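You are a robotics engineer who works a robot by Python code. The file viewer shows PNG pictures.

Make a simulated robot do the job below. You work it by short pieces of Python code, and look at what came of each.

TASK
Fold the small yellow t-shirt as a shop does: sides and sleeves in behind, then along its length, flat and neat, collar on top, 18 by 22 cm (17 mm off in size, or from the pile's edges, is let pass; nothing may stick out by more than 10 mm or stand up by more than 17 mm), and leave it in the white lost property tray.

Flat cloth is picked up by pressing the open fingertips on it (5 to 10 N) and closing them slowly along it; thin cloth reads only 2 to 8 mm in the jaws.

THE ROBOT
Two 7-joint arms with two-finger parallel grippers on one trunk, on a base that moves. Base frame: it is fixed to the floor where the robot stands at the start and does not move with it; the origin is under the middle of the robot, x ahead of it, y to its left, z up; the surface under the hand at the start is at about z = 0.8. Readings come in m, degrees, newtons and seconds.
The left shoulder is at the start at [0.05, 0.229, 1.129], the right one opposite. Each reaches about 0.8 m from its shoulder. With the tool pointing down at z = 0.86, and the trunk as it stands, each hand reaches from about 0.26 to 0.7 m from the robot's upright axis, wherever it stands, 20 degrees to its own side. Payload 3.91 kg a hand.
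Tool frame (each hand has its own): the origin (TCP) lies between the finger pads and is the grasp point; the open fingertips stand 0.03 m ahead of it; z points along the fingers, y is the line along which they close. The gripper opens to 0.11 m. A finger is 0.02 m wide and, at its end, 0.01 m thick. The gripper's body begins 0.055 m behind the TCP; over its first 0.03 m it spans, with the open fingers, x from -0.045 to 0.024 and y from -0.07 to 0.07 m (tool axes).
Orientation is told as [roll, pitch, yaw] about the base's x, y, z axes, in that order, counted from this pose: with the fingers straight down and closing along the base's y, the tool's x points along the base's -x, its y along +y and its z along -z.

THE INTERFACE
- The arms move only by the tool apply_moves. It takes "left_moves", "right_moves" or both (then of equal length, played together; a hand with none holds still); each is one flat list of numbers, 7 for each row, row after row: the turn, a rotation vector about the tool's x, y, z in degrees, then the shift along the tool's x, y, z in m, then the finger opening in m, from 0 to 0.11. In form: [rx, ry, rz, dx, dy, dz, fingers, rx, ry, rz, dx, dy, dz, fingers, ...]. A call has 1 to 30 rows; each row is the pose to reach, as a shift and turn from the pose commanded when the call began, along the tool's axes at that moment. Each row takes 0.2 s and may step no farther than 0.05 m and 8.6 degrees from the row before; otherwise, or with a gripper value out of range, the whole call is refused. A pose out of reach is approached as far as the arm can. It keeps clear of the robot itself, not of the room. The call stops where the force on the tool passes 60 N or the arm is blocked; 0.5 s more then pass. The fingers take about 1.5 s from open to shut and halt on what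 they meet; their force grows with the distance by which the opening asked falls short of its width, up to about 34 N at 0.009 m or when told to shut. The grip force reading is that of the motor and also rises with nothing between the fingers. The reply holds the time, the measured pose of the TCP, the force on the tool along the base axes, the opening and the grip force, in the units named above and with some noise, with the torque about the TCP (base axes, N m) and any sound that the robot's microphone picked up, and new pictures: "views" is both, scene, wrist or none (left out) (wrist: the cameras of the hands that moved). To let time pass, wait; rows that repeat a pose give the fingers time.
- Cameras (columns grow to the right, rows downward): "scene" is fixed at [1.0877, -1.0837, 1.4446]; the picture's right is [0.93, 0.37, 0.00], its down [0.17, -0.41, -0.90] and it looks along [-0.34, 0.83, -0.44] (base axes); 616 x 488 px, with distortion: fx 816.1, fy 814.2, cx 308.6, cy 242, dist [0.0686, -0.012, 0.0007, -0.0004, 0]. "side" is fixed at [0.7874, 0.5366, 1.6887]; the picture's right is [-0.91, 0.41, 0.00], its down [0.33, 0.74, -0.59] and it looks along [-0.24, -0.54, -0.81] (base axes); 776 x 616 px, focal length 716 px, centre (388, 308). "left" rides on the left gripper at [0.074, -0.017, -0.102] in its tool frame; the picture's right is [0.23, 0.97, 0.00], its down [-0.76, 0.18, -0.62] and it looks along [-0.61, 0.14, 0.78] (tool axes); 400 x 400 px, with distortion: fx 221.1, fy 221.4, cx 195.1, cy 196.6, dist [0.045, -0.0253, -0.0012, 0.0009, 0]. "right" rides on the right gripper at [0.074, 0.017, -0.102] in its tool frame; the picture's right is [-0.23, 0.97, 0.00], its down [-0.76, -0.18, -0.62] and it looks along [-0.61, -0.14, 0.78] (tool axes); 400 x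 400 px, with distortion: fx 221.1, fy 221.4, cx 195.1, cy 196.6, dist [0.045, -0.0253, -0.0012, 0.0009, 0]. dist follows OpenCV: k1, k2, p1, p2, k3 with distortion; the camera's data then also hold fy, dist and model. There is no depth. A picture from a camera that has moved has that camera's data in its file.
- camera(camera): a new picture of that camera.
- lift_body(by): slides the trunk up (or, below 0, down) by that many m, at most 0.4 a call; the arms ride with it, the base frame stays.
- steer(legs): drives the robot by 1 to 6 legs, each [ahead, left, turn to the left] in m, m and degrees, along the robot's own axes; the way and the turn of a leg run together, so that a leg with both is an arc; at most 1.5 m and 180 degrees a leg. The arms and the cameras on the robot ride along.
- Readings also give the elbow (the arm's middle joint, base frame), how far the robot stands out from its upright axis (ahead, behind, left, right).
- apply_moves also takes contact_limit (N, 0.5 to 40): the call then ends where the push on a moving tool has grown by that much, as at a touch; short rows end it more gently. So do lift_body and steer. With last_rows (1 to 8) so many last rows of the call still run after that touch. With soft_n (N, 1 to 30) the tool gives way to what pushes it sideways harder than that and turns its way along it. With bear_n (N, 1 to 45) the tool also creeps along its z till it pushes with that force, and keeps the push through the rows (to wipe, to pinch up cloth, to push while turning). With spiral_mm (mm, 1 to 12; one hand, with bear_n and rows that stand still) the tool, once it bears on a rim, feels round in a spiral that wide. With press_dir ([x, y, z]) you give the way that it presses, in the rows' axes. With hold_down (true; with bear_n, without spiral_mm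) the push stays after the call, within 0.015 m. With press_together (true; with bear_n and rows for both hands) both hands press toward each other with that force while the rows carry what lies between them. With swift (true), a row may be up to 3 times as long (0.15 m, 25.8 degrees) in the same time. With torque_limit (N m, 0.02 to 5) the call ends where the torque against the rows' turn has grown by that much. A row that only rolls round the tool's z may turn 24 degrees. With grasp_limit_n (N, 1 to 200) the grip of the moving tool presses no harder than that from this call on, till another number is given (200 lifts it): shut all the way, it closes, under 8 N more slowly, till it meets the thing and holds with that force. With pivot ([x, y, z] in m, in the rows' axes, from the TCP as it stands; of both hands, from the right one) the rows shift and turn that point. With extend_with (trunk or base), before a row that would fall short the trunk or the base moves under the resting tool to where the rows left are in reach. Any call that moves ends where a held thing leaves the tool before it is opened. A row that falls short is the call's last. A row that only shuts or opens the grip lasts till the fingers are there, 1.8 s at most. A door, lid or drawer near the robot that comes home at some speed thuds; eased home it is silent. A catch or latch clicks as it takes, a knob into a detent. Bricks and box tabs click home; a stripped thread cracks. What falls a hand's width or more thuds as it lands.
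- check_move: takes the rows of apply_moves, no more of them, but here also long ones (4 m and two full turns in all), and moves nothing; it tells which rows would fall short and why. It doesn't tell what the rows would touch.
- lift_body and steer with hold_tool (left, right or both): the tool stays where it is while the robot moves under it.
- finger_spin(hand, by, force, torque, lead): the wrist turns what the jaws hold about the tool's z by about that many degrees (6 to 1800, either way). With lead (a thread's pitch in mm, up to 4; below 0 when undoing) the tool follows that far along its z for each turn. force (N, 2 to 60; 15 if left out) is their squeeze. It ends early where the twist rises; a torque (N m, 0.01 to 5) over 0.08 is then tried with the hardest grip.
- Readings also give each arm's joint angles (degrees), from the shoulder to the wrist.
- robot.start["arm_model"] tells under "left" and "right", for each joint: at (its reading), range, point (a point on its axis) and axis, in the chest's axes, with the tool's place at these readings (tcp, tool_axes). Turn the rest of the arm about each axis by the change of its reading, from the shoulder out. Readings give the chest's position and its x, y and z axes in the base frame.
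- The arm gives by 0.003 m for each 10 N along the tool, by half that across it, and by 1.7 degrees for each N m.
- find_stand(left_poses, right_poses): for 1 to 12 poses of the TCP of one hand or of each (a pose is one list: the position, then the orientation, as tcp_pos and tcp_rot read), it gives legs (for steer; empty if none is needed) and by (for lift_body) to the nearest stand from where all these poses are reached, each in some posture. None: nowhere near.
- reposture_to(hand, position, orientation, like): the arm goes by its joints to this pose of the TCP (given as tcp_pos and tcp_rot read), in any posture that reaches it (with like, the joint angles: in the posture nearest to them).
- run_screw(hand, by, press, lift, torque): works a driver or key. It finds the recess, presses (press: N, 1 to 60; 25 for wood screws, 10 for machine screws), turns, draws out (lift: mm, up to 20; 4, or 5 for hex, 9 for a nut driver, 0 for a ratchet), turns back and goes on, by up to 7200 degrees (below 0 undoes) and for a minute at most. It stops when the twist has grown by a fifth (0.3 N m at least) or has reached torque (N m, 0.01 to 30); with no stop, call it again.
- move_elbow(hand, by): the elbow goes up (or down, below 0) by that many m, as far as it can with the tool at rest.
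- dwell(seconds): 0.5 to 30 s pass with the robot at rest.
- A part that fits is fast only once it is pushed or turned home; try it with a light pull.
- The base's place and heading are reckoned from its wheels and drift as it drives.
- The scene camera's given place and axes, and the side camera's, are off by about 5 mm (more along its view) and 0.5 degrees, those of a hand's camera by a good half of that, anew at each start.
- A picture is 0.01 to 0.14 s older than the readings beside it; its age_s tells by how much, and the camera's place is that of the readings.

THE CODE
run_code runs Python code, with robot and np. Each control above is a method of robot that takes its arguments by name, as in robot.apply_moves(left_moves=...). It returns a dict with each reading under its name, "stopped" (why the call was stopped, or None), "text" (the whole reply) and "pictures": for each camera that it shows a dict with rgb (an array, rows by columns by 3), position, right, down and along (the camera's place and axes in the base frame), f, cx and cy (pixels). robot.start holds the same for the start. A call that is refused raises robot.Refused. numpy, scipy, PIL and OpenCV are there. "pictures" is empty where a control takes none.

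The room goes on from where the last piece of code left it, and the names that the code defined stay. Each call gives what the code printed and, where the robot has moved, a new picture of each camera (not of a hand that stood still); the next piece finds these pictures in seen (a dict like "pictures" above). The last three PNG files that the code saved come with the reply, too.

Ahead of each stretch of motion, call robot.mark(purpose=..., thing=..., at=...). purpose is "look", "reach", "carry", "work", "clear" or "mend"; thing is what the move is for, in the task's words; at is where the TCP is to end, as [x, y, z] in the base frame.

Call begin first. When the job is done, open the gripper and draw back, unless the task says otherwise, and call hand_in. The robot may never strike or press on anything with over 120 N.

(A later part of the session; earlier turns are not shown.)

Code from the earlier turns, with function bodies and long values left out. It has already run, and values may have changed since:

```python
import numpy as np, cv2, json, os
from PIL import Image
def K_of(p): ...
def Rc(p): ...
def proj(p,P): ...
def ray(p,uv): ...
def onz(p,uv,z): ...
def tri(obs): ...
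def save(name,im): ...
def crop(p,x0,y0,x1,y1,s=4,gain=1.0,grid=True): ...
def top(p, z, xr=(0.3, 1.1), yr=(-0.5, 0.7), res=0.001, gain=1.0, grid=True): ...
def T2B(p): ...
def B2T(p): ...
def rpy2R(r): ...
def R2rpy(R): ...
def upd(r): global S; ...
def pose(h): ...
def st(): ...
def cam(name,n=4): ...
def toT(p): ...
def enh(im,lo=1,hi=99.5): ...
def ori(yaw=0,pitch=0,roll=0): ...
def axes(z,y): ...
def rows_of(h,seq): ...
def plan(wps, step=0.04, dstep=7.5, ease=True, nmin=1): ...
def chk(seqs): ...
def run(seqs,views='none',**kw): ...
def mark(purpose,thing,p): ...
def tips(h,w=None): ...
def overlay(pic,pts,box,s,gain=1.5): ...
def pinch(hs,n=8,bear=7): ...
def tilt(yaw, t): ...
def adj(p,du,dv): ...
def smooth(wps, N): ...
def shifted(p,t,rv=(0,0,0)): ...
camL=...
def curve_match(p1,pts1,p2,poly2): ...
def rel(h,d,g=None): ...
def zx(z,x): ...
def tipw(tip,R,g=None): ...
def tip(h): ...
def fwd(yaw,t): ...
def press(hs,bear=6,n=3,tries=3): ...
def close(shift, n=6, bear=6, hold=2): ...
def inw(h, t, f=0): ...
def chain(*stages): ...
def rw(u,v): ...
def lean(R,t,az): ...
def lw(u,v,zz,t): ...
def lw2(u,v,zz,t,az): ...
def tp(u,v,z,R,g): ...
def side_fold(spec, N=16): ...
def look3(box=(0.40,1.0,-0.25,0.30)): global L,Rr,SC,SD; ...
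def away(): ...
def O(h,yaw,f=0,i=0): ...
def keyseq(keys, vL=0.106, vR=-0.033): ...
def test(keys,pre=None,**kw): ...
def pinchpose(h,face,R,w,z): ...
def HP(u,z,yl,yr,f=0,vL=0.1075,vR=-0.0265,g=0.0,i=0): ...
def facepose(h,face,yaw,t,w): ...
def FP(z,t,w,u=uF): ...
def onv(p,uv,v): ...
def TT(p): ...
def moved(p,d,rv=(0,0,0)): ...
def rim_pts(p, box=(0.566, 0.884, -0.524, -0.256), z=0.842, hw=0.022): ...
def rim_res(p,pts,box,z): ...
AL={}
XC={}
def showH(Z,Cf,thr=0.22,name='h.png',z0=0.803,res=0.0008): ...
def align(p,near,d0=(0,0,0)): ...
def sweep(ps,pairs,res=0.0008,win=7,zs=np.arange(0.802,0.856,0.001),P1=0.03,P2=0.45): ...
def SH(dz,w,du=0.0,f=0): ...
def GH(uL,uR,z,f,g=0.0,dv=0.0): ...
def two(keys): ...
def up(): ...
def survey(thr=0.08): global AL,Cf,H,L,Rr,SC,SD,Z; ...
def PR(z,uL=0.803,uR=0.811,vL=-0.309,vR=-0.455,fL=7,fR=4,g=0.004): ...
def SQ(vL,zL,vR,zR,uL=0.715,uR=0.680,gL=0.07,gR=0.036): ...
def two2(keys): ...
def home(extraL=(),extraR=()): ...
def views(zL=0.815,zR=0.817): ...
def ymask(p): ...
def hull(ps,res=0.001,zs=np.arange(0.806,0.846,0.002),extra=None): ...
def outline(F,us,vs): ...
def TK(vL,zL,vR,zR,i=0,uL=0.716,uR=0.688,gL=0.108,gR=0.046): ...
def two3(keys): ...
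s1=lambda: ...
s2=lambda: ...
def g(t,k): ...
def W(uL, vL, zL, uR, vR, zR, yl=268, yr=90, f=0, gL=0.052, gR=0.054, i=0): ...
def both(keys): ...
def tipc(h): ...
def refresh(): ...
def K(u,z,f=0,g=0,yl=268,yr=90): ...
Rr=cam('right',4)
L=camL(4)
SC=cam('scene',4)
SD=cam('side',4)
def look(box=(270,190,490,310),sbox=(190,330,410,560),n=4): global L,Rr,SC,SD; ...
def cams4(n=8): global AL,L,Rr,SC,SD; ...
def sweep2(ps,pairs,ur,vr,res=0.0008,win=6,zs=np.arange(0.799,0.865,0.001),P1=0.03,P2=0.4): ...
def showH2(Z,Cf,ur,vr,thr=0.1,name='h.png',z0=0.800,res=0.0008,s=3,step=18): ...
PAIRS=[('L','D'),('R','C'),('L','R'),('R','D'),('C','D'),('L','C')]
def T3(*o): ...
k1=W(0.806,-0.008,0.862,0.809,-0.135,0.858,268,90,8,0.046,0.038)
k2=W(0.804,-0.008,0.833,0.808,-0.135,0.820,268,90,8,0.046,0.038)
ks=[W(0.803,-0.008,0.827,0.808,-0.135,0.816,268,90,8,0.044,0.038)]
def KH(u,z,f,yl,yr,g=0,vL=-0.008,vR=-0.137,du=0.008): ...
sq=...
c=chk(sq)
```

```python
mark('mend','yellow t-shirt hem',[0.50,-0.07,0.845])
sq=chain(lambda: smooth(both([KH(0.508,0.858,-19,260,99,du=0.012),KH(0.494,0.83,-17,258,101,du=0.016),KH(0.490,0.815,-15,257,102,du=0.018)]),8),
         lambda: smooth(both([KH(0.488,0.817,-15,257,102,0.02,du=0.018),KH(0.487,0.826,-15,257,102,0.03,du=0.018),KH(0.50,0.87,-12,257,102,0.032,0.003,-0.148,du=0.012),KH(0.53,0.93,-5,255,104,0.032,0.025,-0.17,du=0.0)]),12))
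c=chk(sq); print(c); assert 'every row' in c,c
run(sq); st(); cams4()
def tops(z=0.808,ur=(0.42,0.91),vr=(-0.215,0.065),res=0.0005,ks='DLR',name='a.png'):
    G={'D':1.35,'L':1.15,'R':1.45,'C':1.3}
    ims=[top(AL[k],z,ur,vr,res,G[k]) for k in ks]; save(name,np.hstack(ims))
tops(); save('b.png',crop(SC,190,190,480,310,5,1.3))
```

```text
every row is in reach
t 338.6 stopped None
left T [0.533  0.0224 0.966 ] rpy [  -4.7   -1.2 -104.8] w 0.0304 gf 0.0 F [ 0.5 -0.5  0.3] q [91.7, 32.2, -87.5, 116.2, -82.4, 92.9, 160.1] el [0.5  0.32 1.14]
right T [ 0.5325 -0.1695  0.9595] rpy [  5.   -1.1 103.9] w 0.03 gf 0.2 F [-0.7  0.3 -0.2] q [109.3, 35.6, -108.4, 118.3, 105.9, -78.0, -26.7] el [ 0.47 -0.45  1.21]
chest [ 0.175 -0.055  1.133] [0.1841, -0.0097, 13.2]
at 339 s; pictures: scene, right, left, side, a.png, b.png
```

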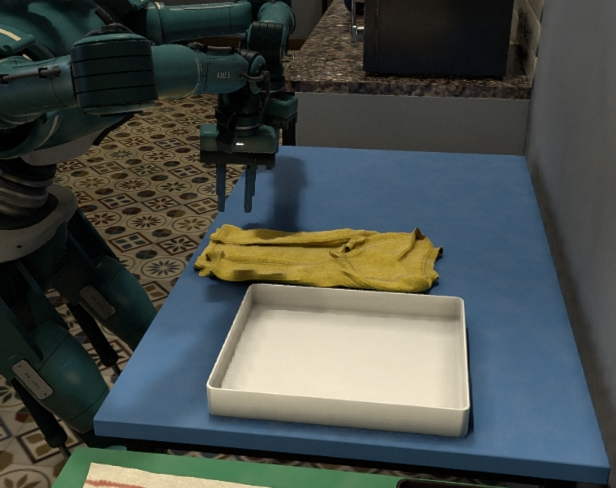

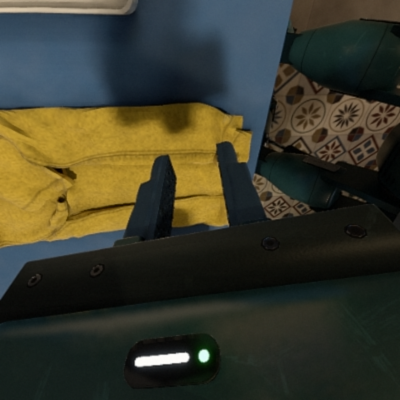

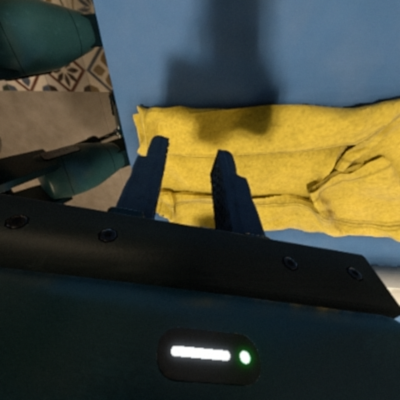

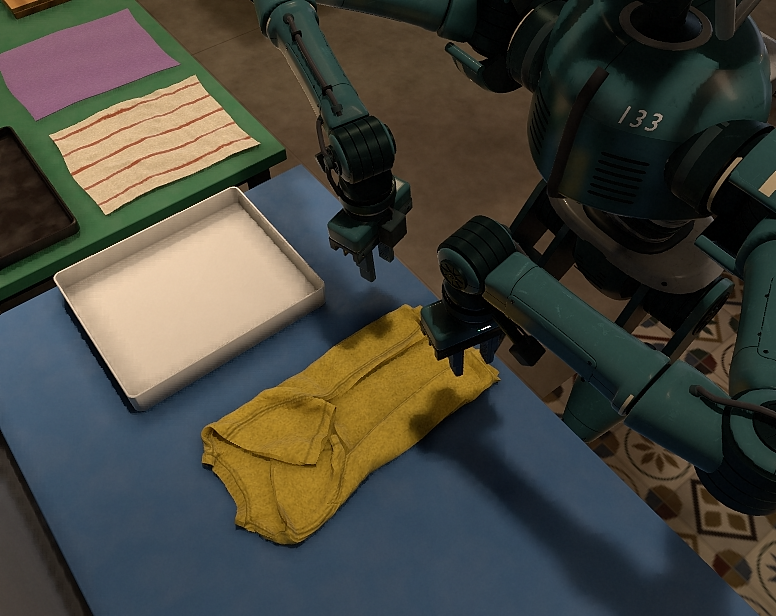

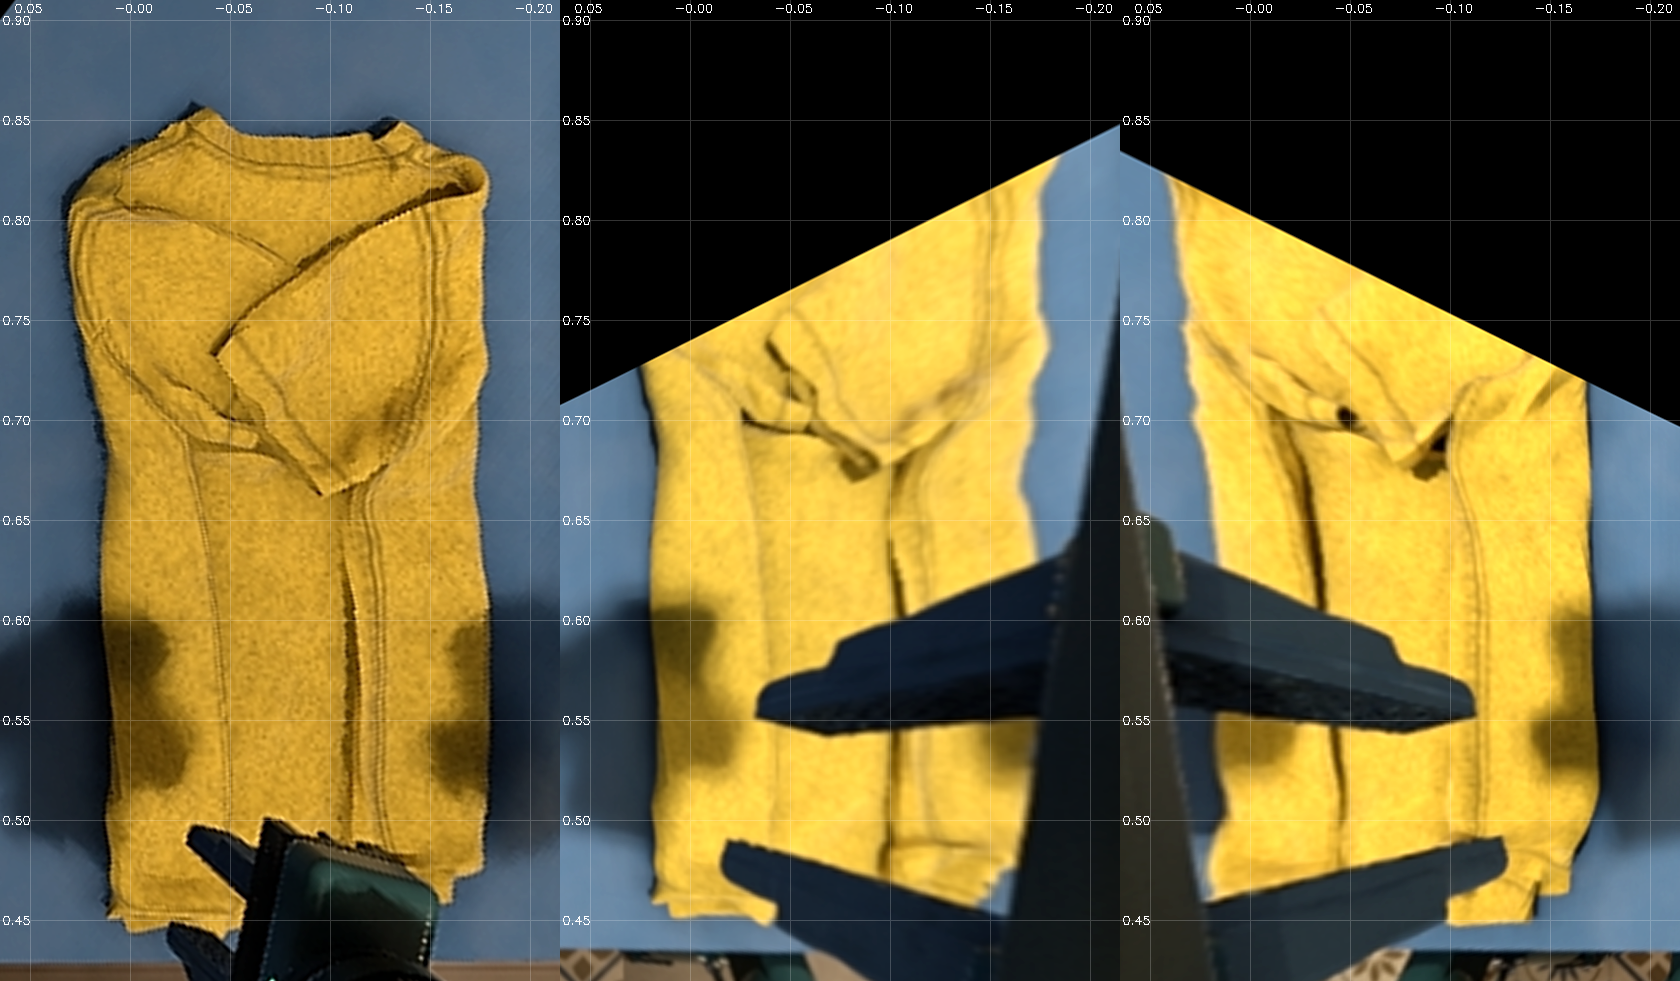

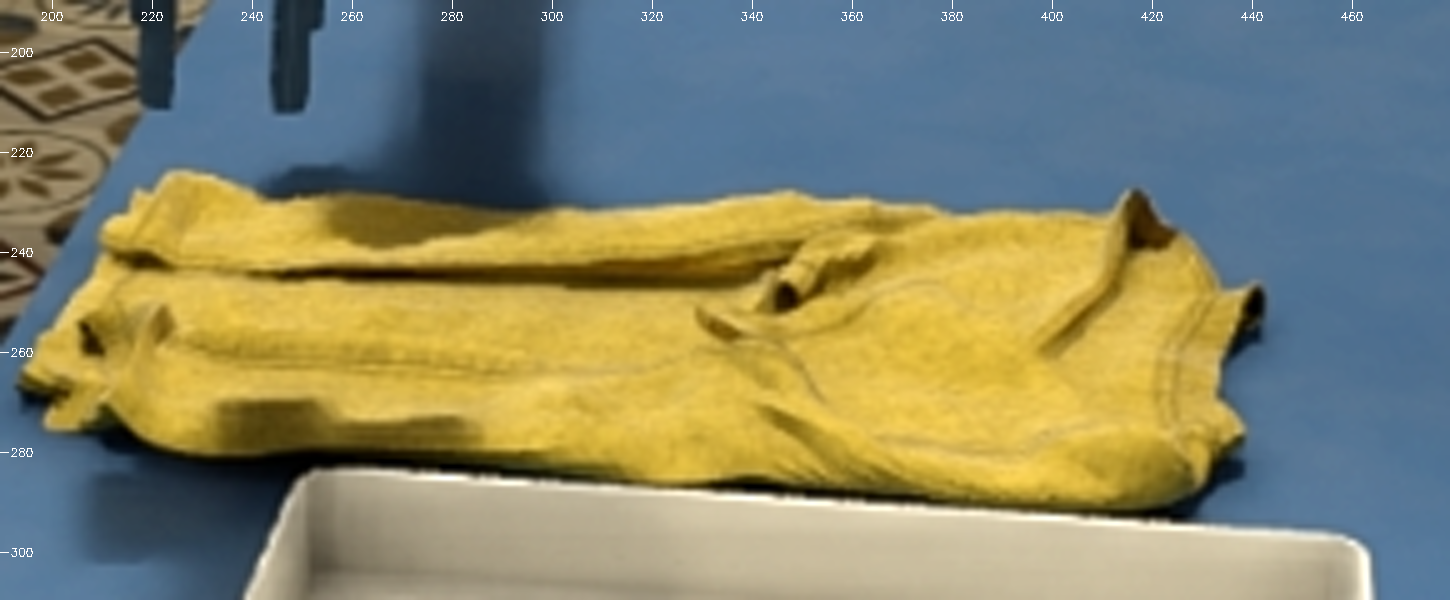

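```python
def hp(p,Zm,ur,vr,res=0.0008):
    xs=np.arange(ur[1],ur[0],-res); ys=np.arange(vr[1],vr[0],-res); X,Y=np.meshgrid(xs,ys,indexing='ij')
    Zz=np.broadcast_to(Zm,X.shape) if np.isscalar(Zm) else Zm[:X.shape[0],:X.shape[1]]
    uv=proj(p,np.stack([X.ravel(),Y.ravel(),Zz.ravel()],1)).astype(np.float32)
    im=cv2.remap(p['rgb'],uv[:,0].reshape(X.shape),uv[:,1].reshape(X.shape),cv2.INTER_CUBIC).astype(np.float32)
    ok=cv2.erode(((im[...,0]-im[...,2])/(im[...,0]+8)>0.42).astype(np.float32),np.ones((5,5)))
    g=np.log(im[...,0]+im[...,1]+20); h=cv2.GaussianBlur(g,(0,0),1.3)-cv2.GaussianBlur(g,(0,0),4.0)
    return np.tanh(h/0.02)*ok,ok
def best_shift(a,b,z,ur,vr,m=16,res=0.0008):
    A,oa=hp(a,z,ur,vr); B,ob=hp(b,z,(ur[0]-m*res,ur[1]+m*res),(vr[0]-m*res,vr[1]+m*res))
    c=cv2.matchTemplate(B,A,cv2.TM_CCORR_NORMED); i,j=np.unravel_index(c.argmax(),c.shape)
    return round((i-m)*res,4),round((j-m)*res,4),round(float(c.max()),2)   # shift to add to b
for z in (0.802,0.804,0.806):
    for k in 'LDC': print(z,k,best_shift(AL['R'],AL[k],z,(0.61,0.66),(-0.095,-0.045)),best_shift(AL['R'],AL[k],z,(0.495,0.54),(-0.095,-0.05)))
```

```text
0.802 L (np.float64(0.0016), np.float64(0.004), 0.54) (np.float64(0.0048), np.float64(0.0128), 0.27)
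0.802 D (np.float64(0.0072), np.float64(0.0096), 0.6) (np.float64(0.0064), np.float64(0.0088), 0.36)
0.802 C (np.float64(0.0048), np.float64(0.0096), 0.42) (np.float64(0.0032), np.float64(0.0112), 0.25)
0.804 L (np.float64(0.0016), np.float64(0.0016), 0.58) (np.float64(0.0048), np.float64(0.0104), 0.26)
0.804 D (np.float64(0.0056), np.float64(0.0072), 0.61) (np.float64(0.0064), np.float64(0.0064), 0.34)
0.804 C (np.float64(0.0032), np.float64(0.012), 0.47) (np.float64(0.0056), np.float64(0.0048), 0.28)
0.806 L (np.float64(0.0016), np.float64(-0.0016), 0.63) (np.float64(0.0056), np.float64(0.0088), 0.29)
0.806 D (np.float64(0.0048), np.float64(0.0048), 0.59) (np.float64(0.0056), np.float64(0.0048), 0.33)
0.806 C (np.float64(0.0024), np.float64(0.0128), 0.35) (np.float64(0.0048), np.float64(0.008), 0.33)
at 339 s; pictures: none, as the robot has not moved
```

```python
OFF={'C':np.array([0.003,0.012,0]),'D':np.array([0.005,0.006,0]),'L':np.array([0.0016,0,0]),'R':np.zeros(3)}
def cams4(n=8):
    global L,Rr,SC,SD,AL
    Rr=cam('right',n); L=camL(n); SC=cam('scene',n); SD=cam('side',n)
    AL={'C':moved(SC,XC['C'][:3]+OFF['C'],XC['C'][3:]),'D':moved(SD,XC['D'][:3]+OFF['D'],XC['D'][3:]),'R':Rr,'L':moved(L,np.array([0.001,0.0026,-0.0074])+OFF['L'])}
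cams4(12)
for k in 'LDC': print(k,best_shift(AL['R'],AL[k],0.805,(0.61,0.66),(-0.095,-0.045)))
print(best_shift(AL['D'],AL['C'],0.805,(0.52,0.66),(-0.095,-0.045)))
ur,vr=(0.43,0.88),(-0.2,0.06)
Z,Cf=sweep2(AL,PAIRS,ur,vr,zs=np.arange(0.799,0.85,0.001)); H=showH2(Z,Cf,ur,vr,thr=0.15)
im=np.array(Image.open('h.png'))
# true top view from side camera using the height map
xs=np.arange(ur[1],ur[0],-0.0008); ys=np.arange(vr[1],vr[0],-0.0008)
save('a.png',top(AL['D'],0.810,ur,vr,0.0008/3,1.4))
```

```text
L (np.float64(0.0), np.float64(0.0), 0.61)
D (np.float64(0.0), np.float64(0.0), 0.61)
C (np.float64(-0.0008), np.float64(0.0016), 0.38)
(np.float64(-0.0008), np.float64(0.0), 0.15)
at 339 s; pictures: h.png, a.png
```

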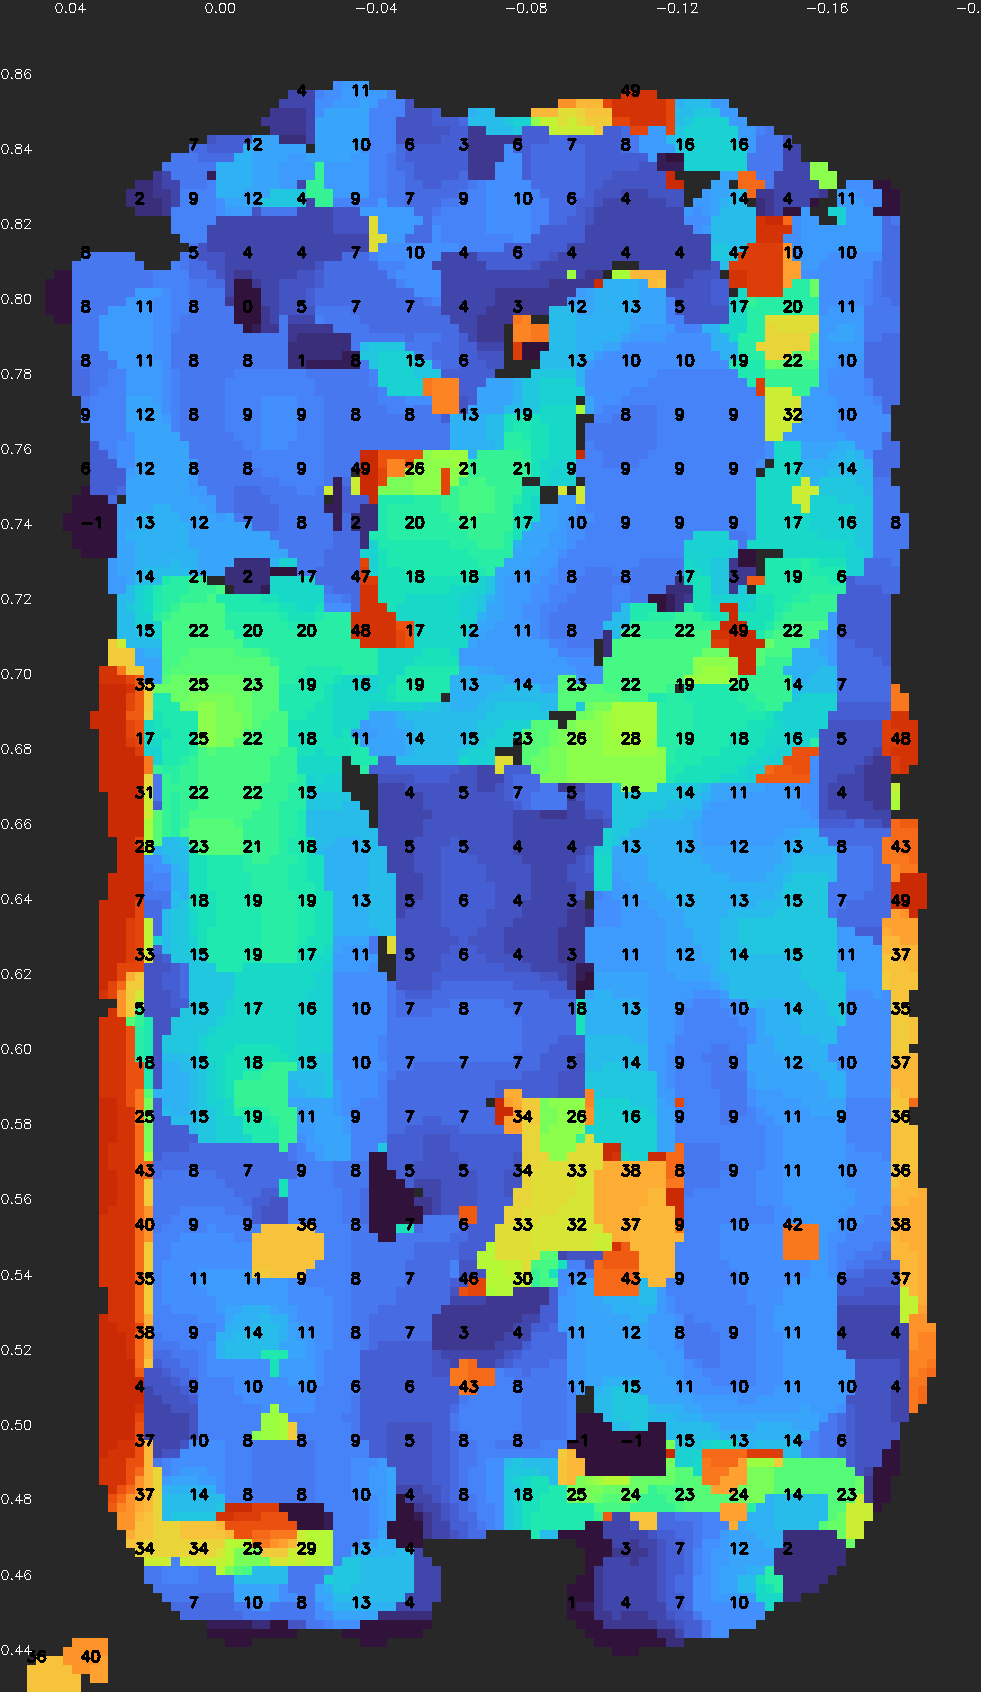

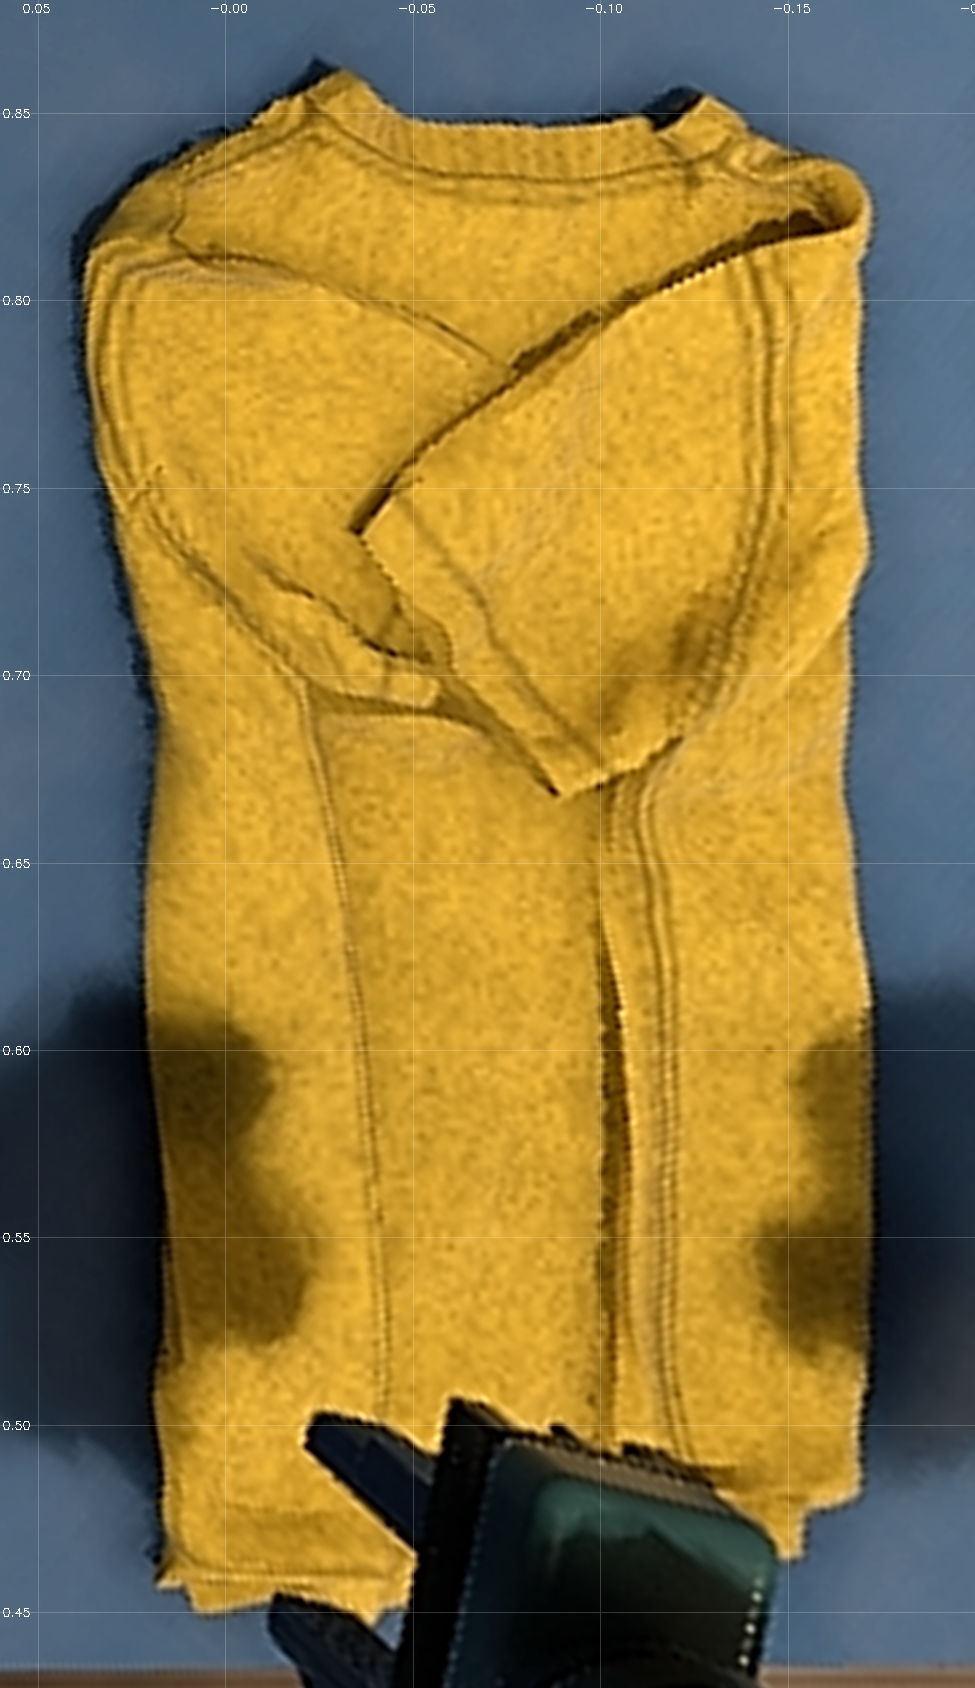

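```python
mark('mend','yellow t-shirt right sleeve',[0.755,-0.055,0.885])
def PL(u,v,z,g,yaw=270,f=0,i=0): return tp(u,v-0.0035,z+0.0055,O('left',yaw,f,i),g)
def PRr(u,v,z,g,yaw=90,f=0,i=0): return tp(u,v,z,O('right',yaw,f,i),g)
sq=smooth({'left':[PL(0.66,0.06,0.92,0.036,264,-2,4),PL(0.765,0.075,0.895,0.04,270,2,10)],
           'right':[PRr(0.66,-0.115,0.905,0.04,96,-5),PRr(0.756,-0.055,0.858,0.045,90,-4)]},12)
c=chk(sq); print(c); assert 'every row' in c,c
run(sq); st(); cams4()
tops(0.815,(0.64,0.88),(-0.19,0.06),0.00042)
save('b.png',np.hstack([crop(AL['L'],60,110,300,240,3.3,1.2)[:425],crop(AL['R'],120,30,360,230,3.3,1.5)[:425]]))
save('c.png',crop(SC,320,200,460,300,8,1.3))
```

```text
every row is in reach
t 342.0 stopped None
left T [0.7637 0.0771 0.93  ] rpy [  2.2 -10.  -90.4] w 0.0394 gf 0.0 F [-0.1 -0.4  0.1] q [86.1, 26.1, -85.5, 65.9, -88.0, 83.0, 129.7] el [0.51 0.29 1.11]
right T [ 0.7571 -0.0546  0.888 ] rpy [ 4.1  0.  90.1] w 0.0449 gf 0.2 F [-0.8  0.2  0.1] q [89.5, -8.1, -107.4, 32.3, 107.1, -83.7, -51.7] el [ 0.53 -0.23  1.12]
chest [ 0.175 -0.055  1.131] [0.1841, -0.0097, 13.2]
at 342 s; pictures: scene, right, left, side, a.png, b.png, c.png
```

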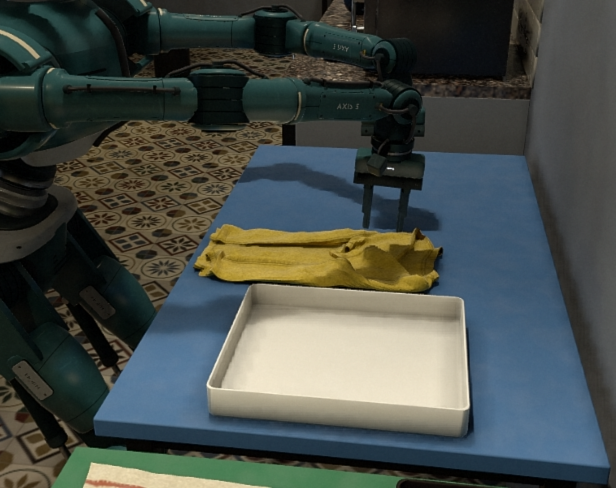

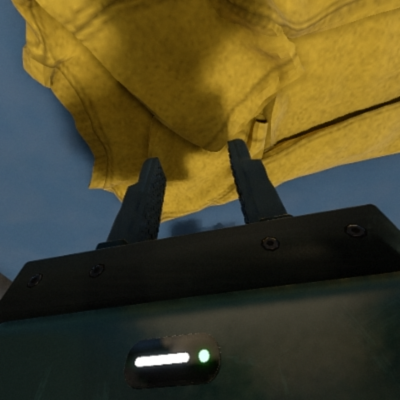

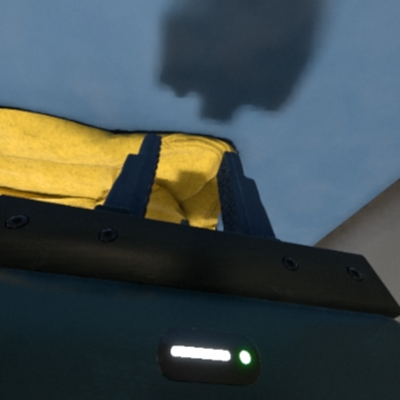

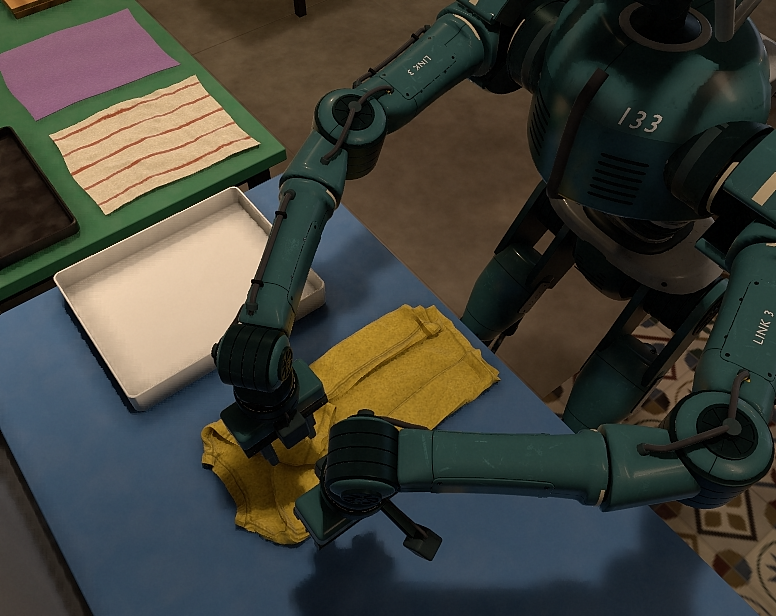

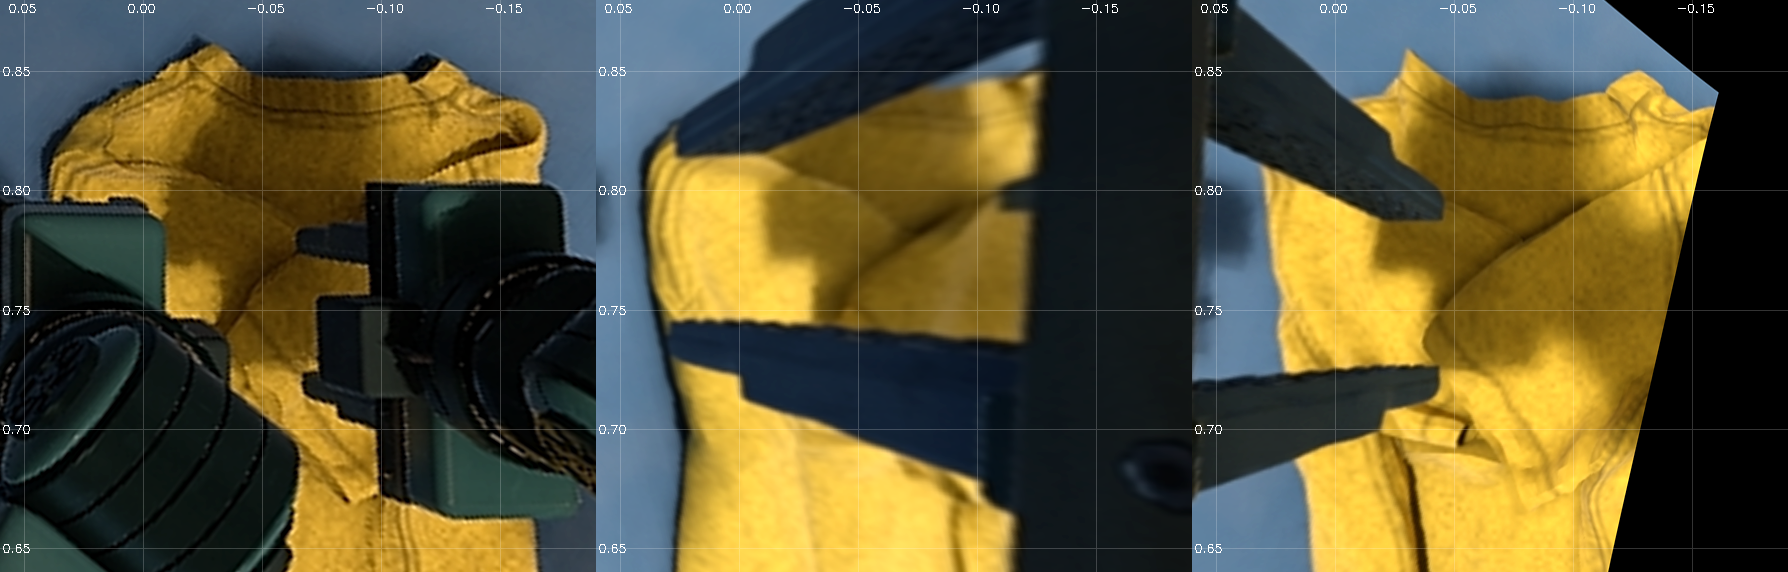

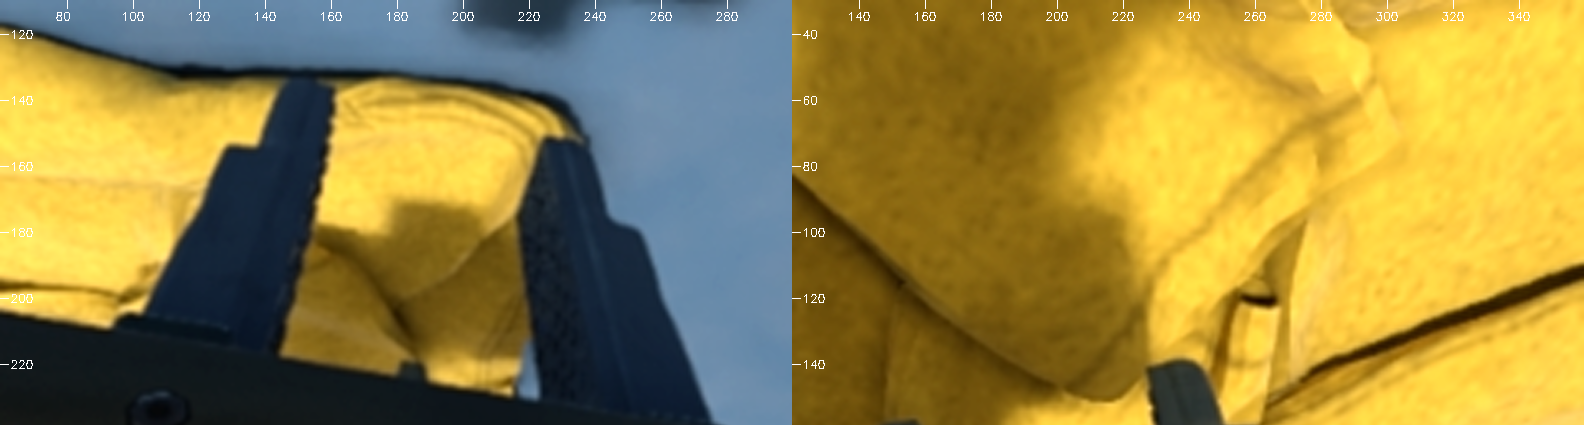

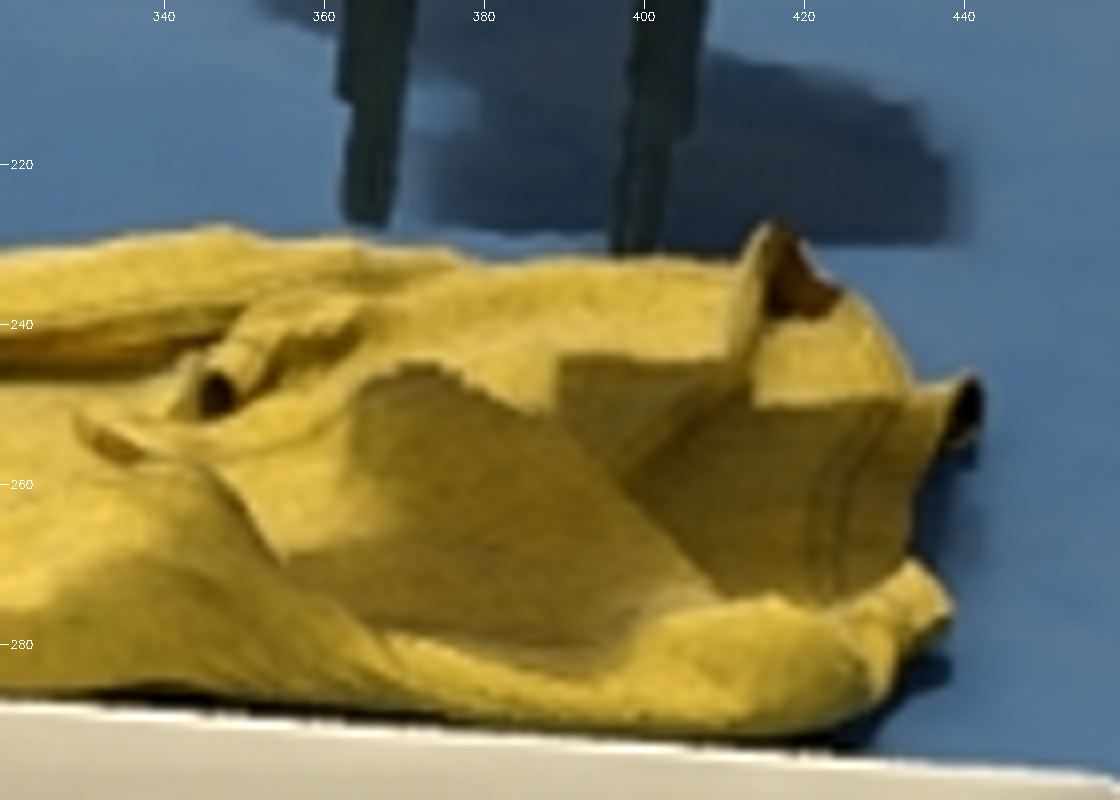

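```python
mark('mend','yellow t-shirt right sleeve',[0.735,-0.05,0.84])
sq=smooth({'right':[PRr(0.753,-0.051,0.83,0.047,90,-2),PRr(0.752,-0.051,0.8105,0.047,90,-1)]},6)
sq['right']+=[PRr(0.7295+0.0225*s,-0.051,0.8105,0.047*s,90,-1) for s in (0.8,0.6,0.4,0.2,0,0,0)]
run(sq); st()
run(smooth({'right':[PRr(0.731,-0.056,0.83,0,90,0),PRr(0.736,-0.072,0.86,0,90,0,4)]},5)); st()
look((310,180,470,300),(180,350,380,560))
```

```text
t 344.6 stopped None
left T [0.7637 0.0774 0.93  ] rpy [  2.2 -10.  -90.4] w 0.0394 gf 0.1 F [-0.1 -0.4  0.2] q [86.1, 26.1, -85.5, 65.9, -88.0, 83.0, 129.7] el [0.51 0.29 1.11]
right T [ 0.7297 -0.0504  0.8405] rpy [ 0.9  0.2 90.1] w 0.0031 gf 34.1 F [-0.4  0.5  0.1] q [88.5, -2.3, -111.7, 49.7, 103.8, -73.4, -40.7] el [ 0.53 -0.26  1.11]
chest [ 0.175 -0.055  1.131] [0.1841, -0.0097, 13.2]
t 346.2 stopped None
left T [0.7637 0.0773 0.93  ] rpy [  2.2 -10.  -90.4] w 0.0394 gf 0.0 F [ 0.1 -0.6  0.1] q [86.0, 26.1, -85.5, 65.9, -88.1, 82.9, 129.7] el [0.51 0.29 1.11]
right T [ 0.7357 -0.0735  0.8898] rpy [ 0.2 -4.  90.2] w 0.0031 gf 33.9 F [-0.6  0.5 -0.3] q [93.7, 5.3, -108.9, 58.0, 106.1, -73.5, -41.1] el [ 0.53 -0.3   1.14]
chest [ 0.175 -0.055  1.132] [0.1841, -0.0097, 13.2]
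at 346 s; pictures: scene, right, side, a.png, b.png
```

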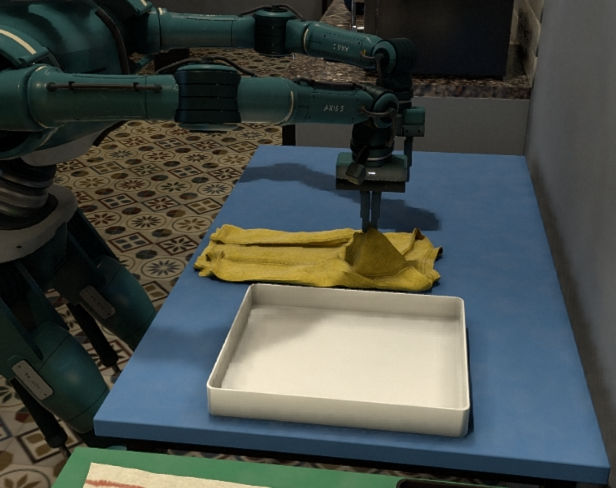

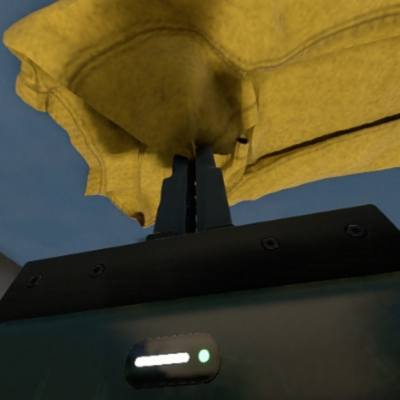

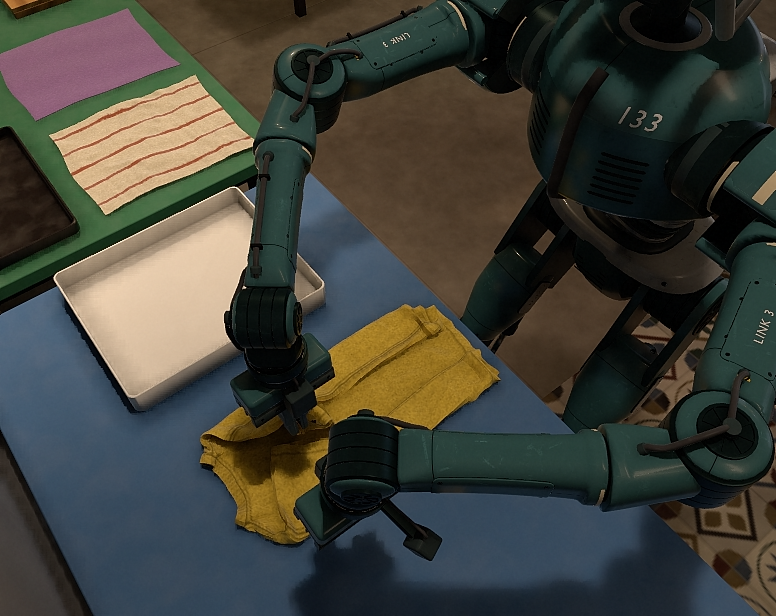

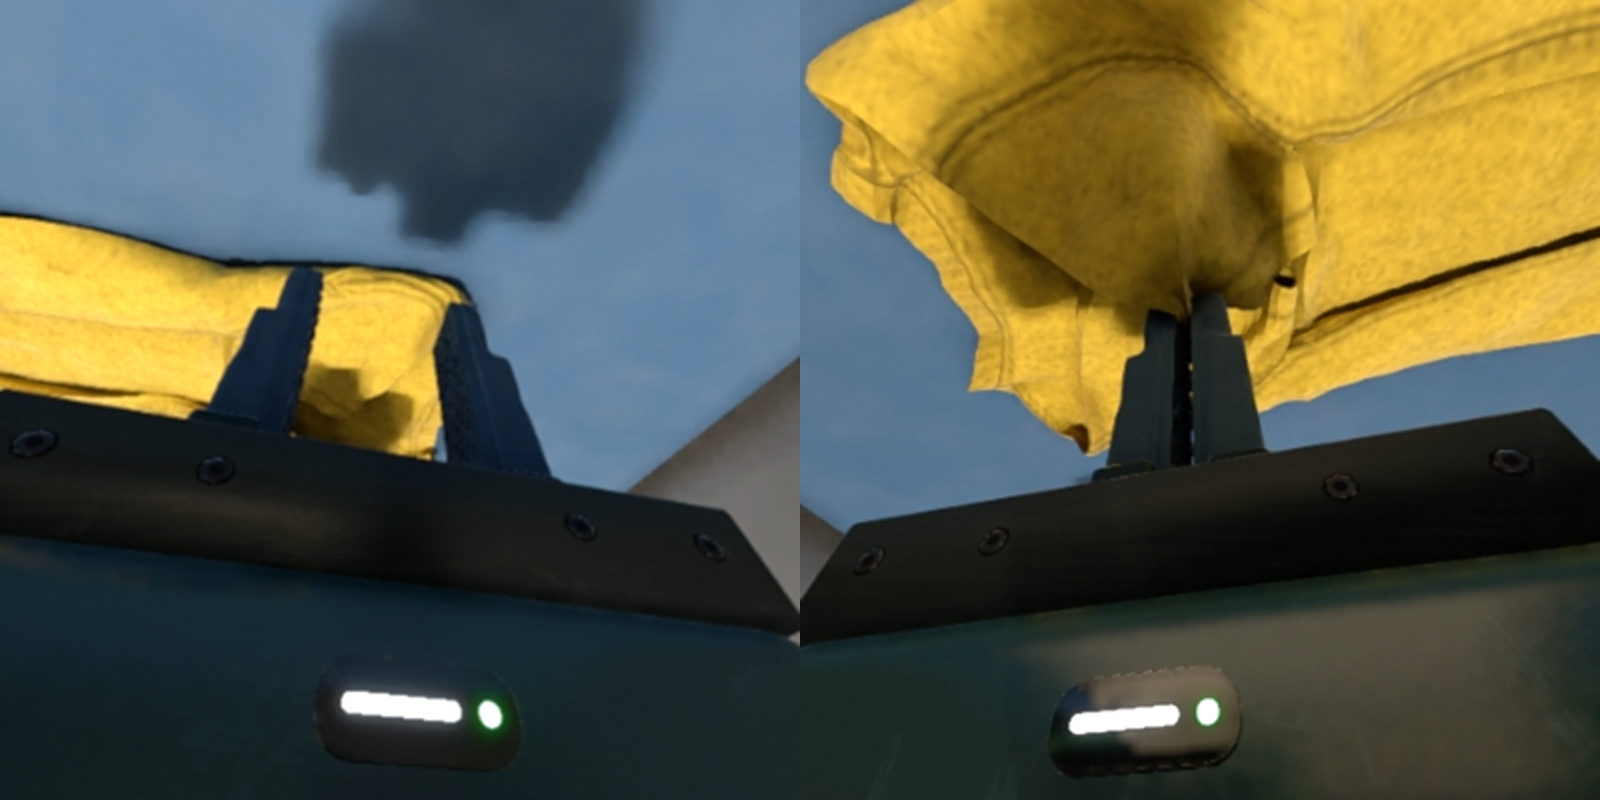

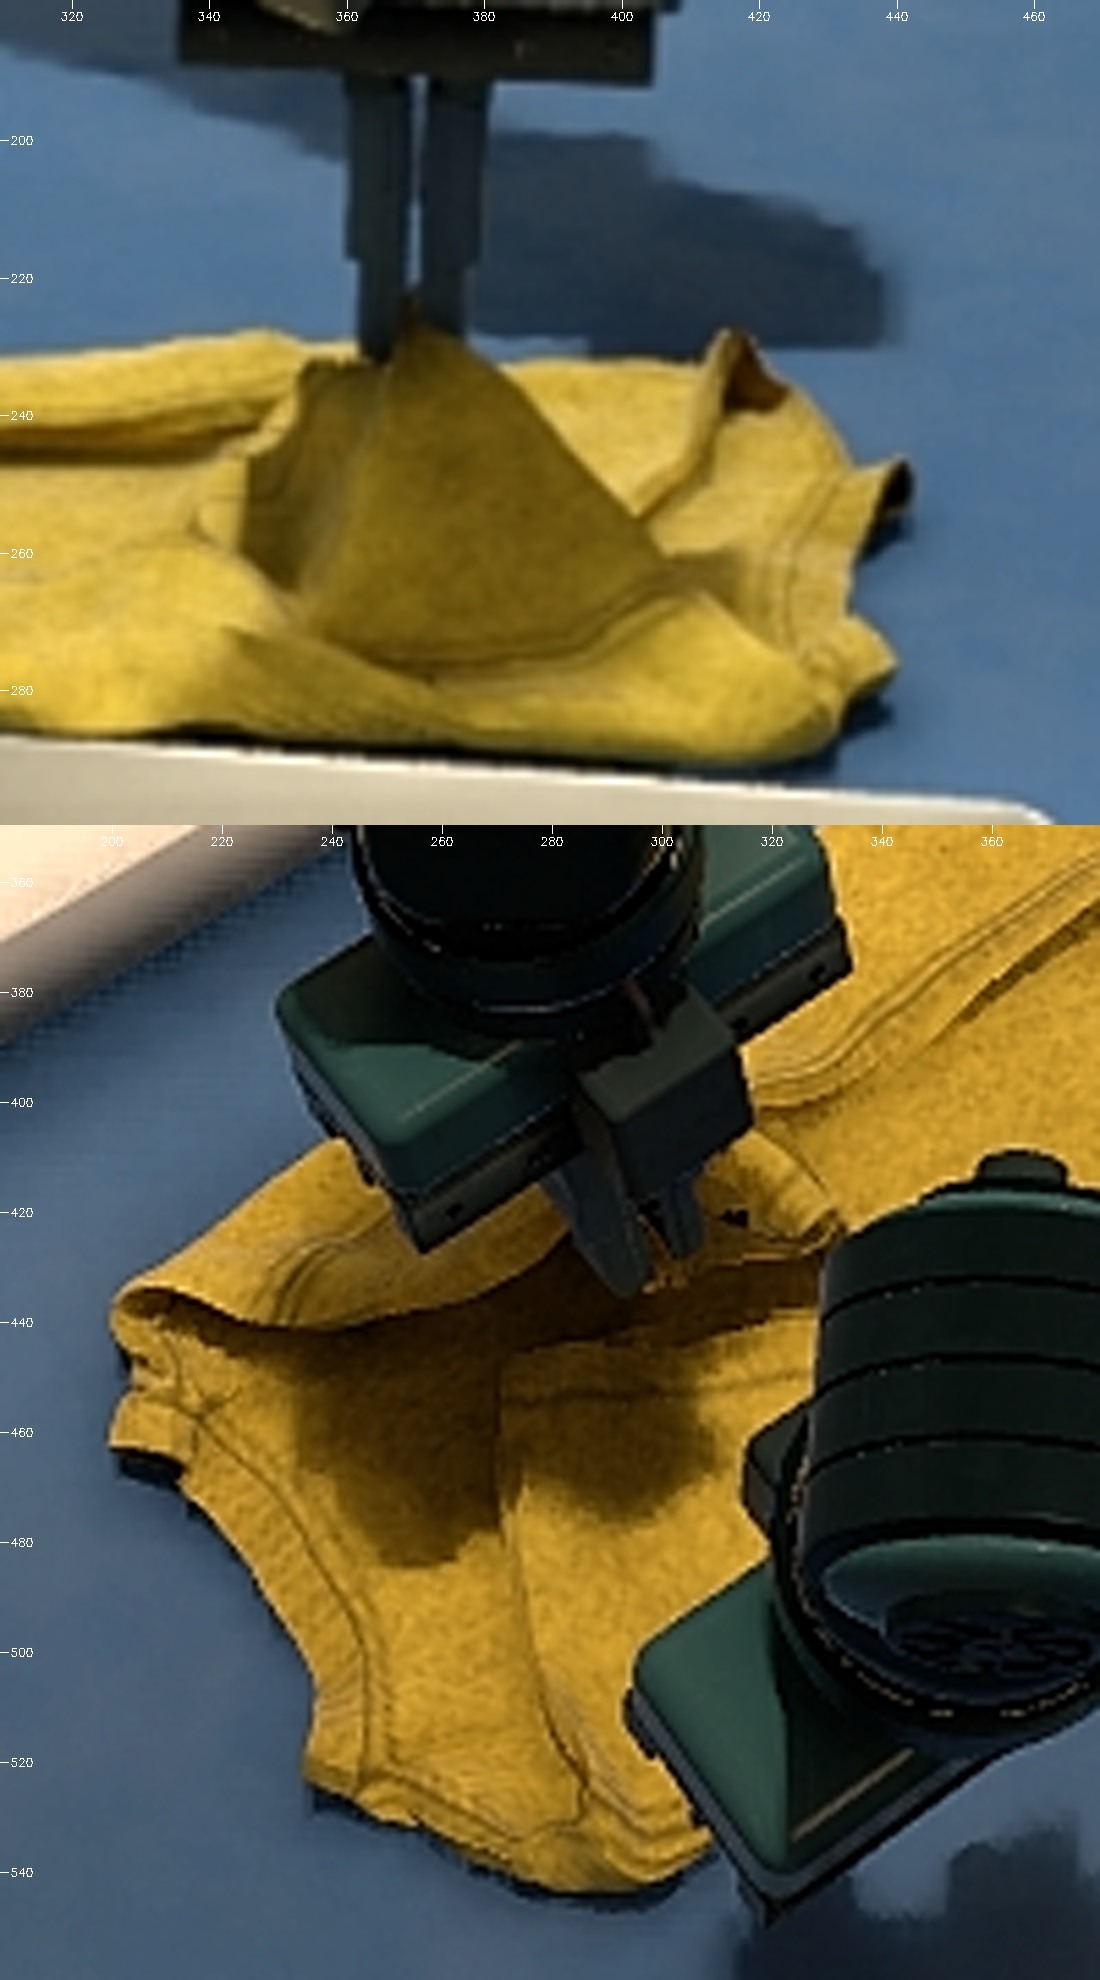

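```python
print(onz(AL['D'] if False else moved(SD,XC['D'][:3]+OFF['D'],XC['D'][3:]),np.array([[271,446.],[271,470],[325,438]]),0.807).round(4))
mark('mend','yellow t-shirt left sleeve',[0.775,-0.075,0.875])
sq=smooth({'right':[PRr(0.742,-0.12,0.902,0,90,0,11),PRr(0.745,-0.175,0.915,0,90,0,18),PRr(0.745,-0.22,0.903,0,90,0,22)],
           'left':[PL(0.767,0.04,0.885,0.038,270,2,7),PL(0.772,-0.02,0.865,0.036,270,1,3),PL(0.775,-0.068,0.845,0.036,270,0,0)]},12)
c=chk(sq); print(c); assert 'every row' in c,c
run(sq); st(); cams4()
tops(0.807,(0.64,0.88),(-0.19,0.06),0.00042)
save('b.png',np.hstack([crop(AL['L'],60,40,300,240,3.3,1.3),crop(AL['R'],120,40,360,240,3.3,1.5)]))
save('c.png',crop(SC,320,170,460,300,7,1.3))
```

```text
[[ 0.7695 -0.0939  0.807 ]
 [ 0.7877 -0.0649  0.807 ]
 [ 0.7055 -0.0595  0.807 ]]
every row is in reach
t 349.2 stopped None
left T [ 0.7748 -0.0711  0.8801] rpy [  0.3  -0.1 -90.2] w 0.0363 gf 0.1 F [ 0.1 -0.5  0.1] q [83.9, -9.7, -91.2, 27.7, -92.7, 84.4, 128.0] el [0.53 0.1  1.1 ]
right T [ 0.745  -0.2305  0.931 ] rpy [  0.2 -22.1  90.2] w 0.0031 gf 33.9 F [-0.4  0.6  0. ] q [93.5, 34.9, -101.1, 69.4, 115.5, -71.3, -61.5] el [ 0.49 -0.45  1.14]
chest [ 0.175 -0.055  1.132] [0.1841, -0.0097, 13.2]
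at 350 s; pictures: scene, right, left, side, a.png, b.png, c.png
```

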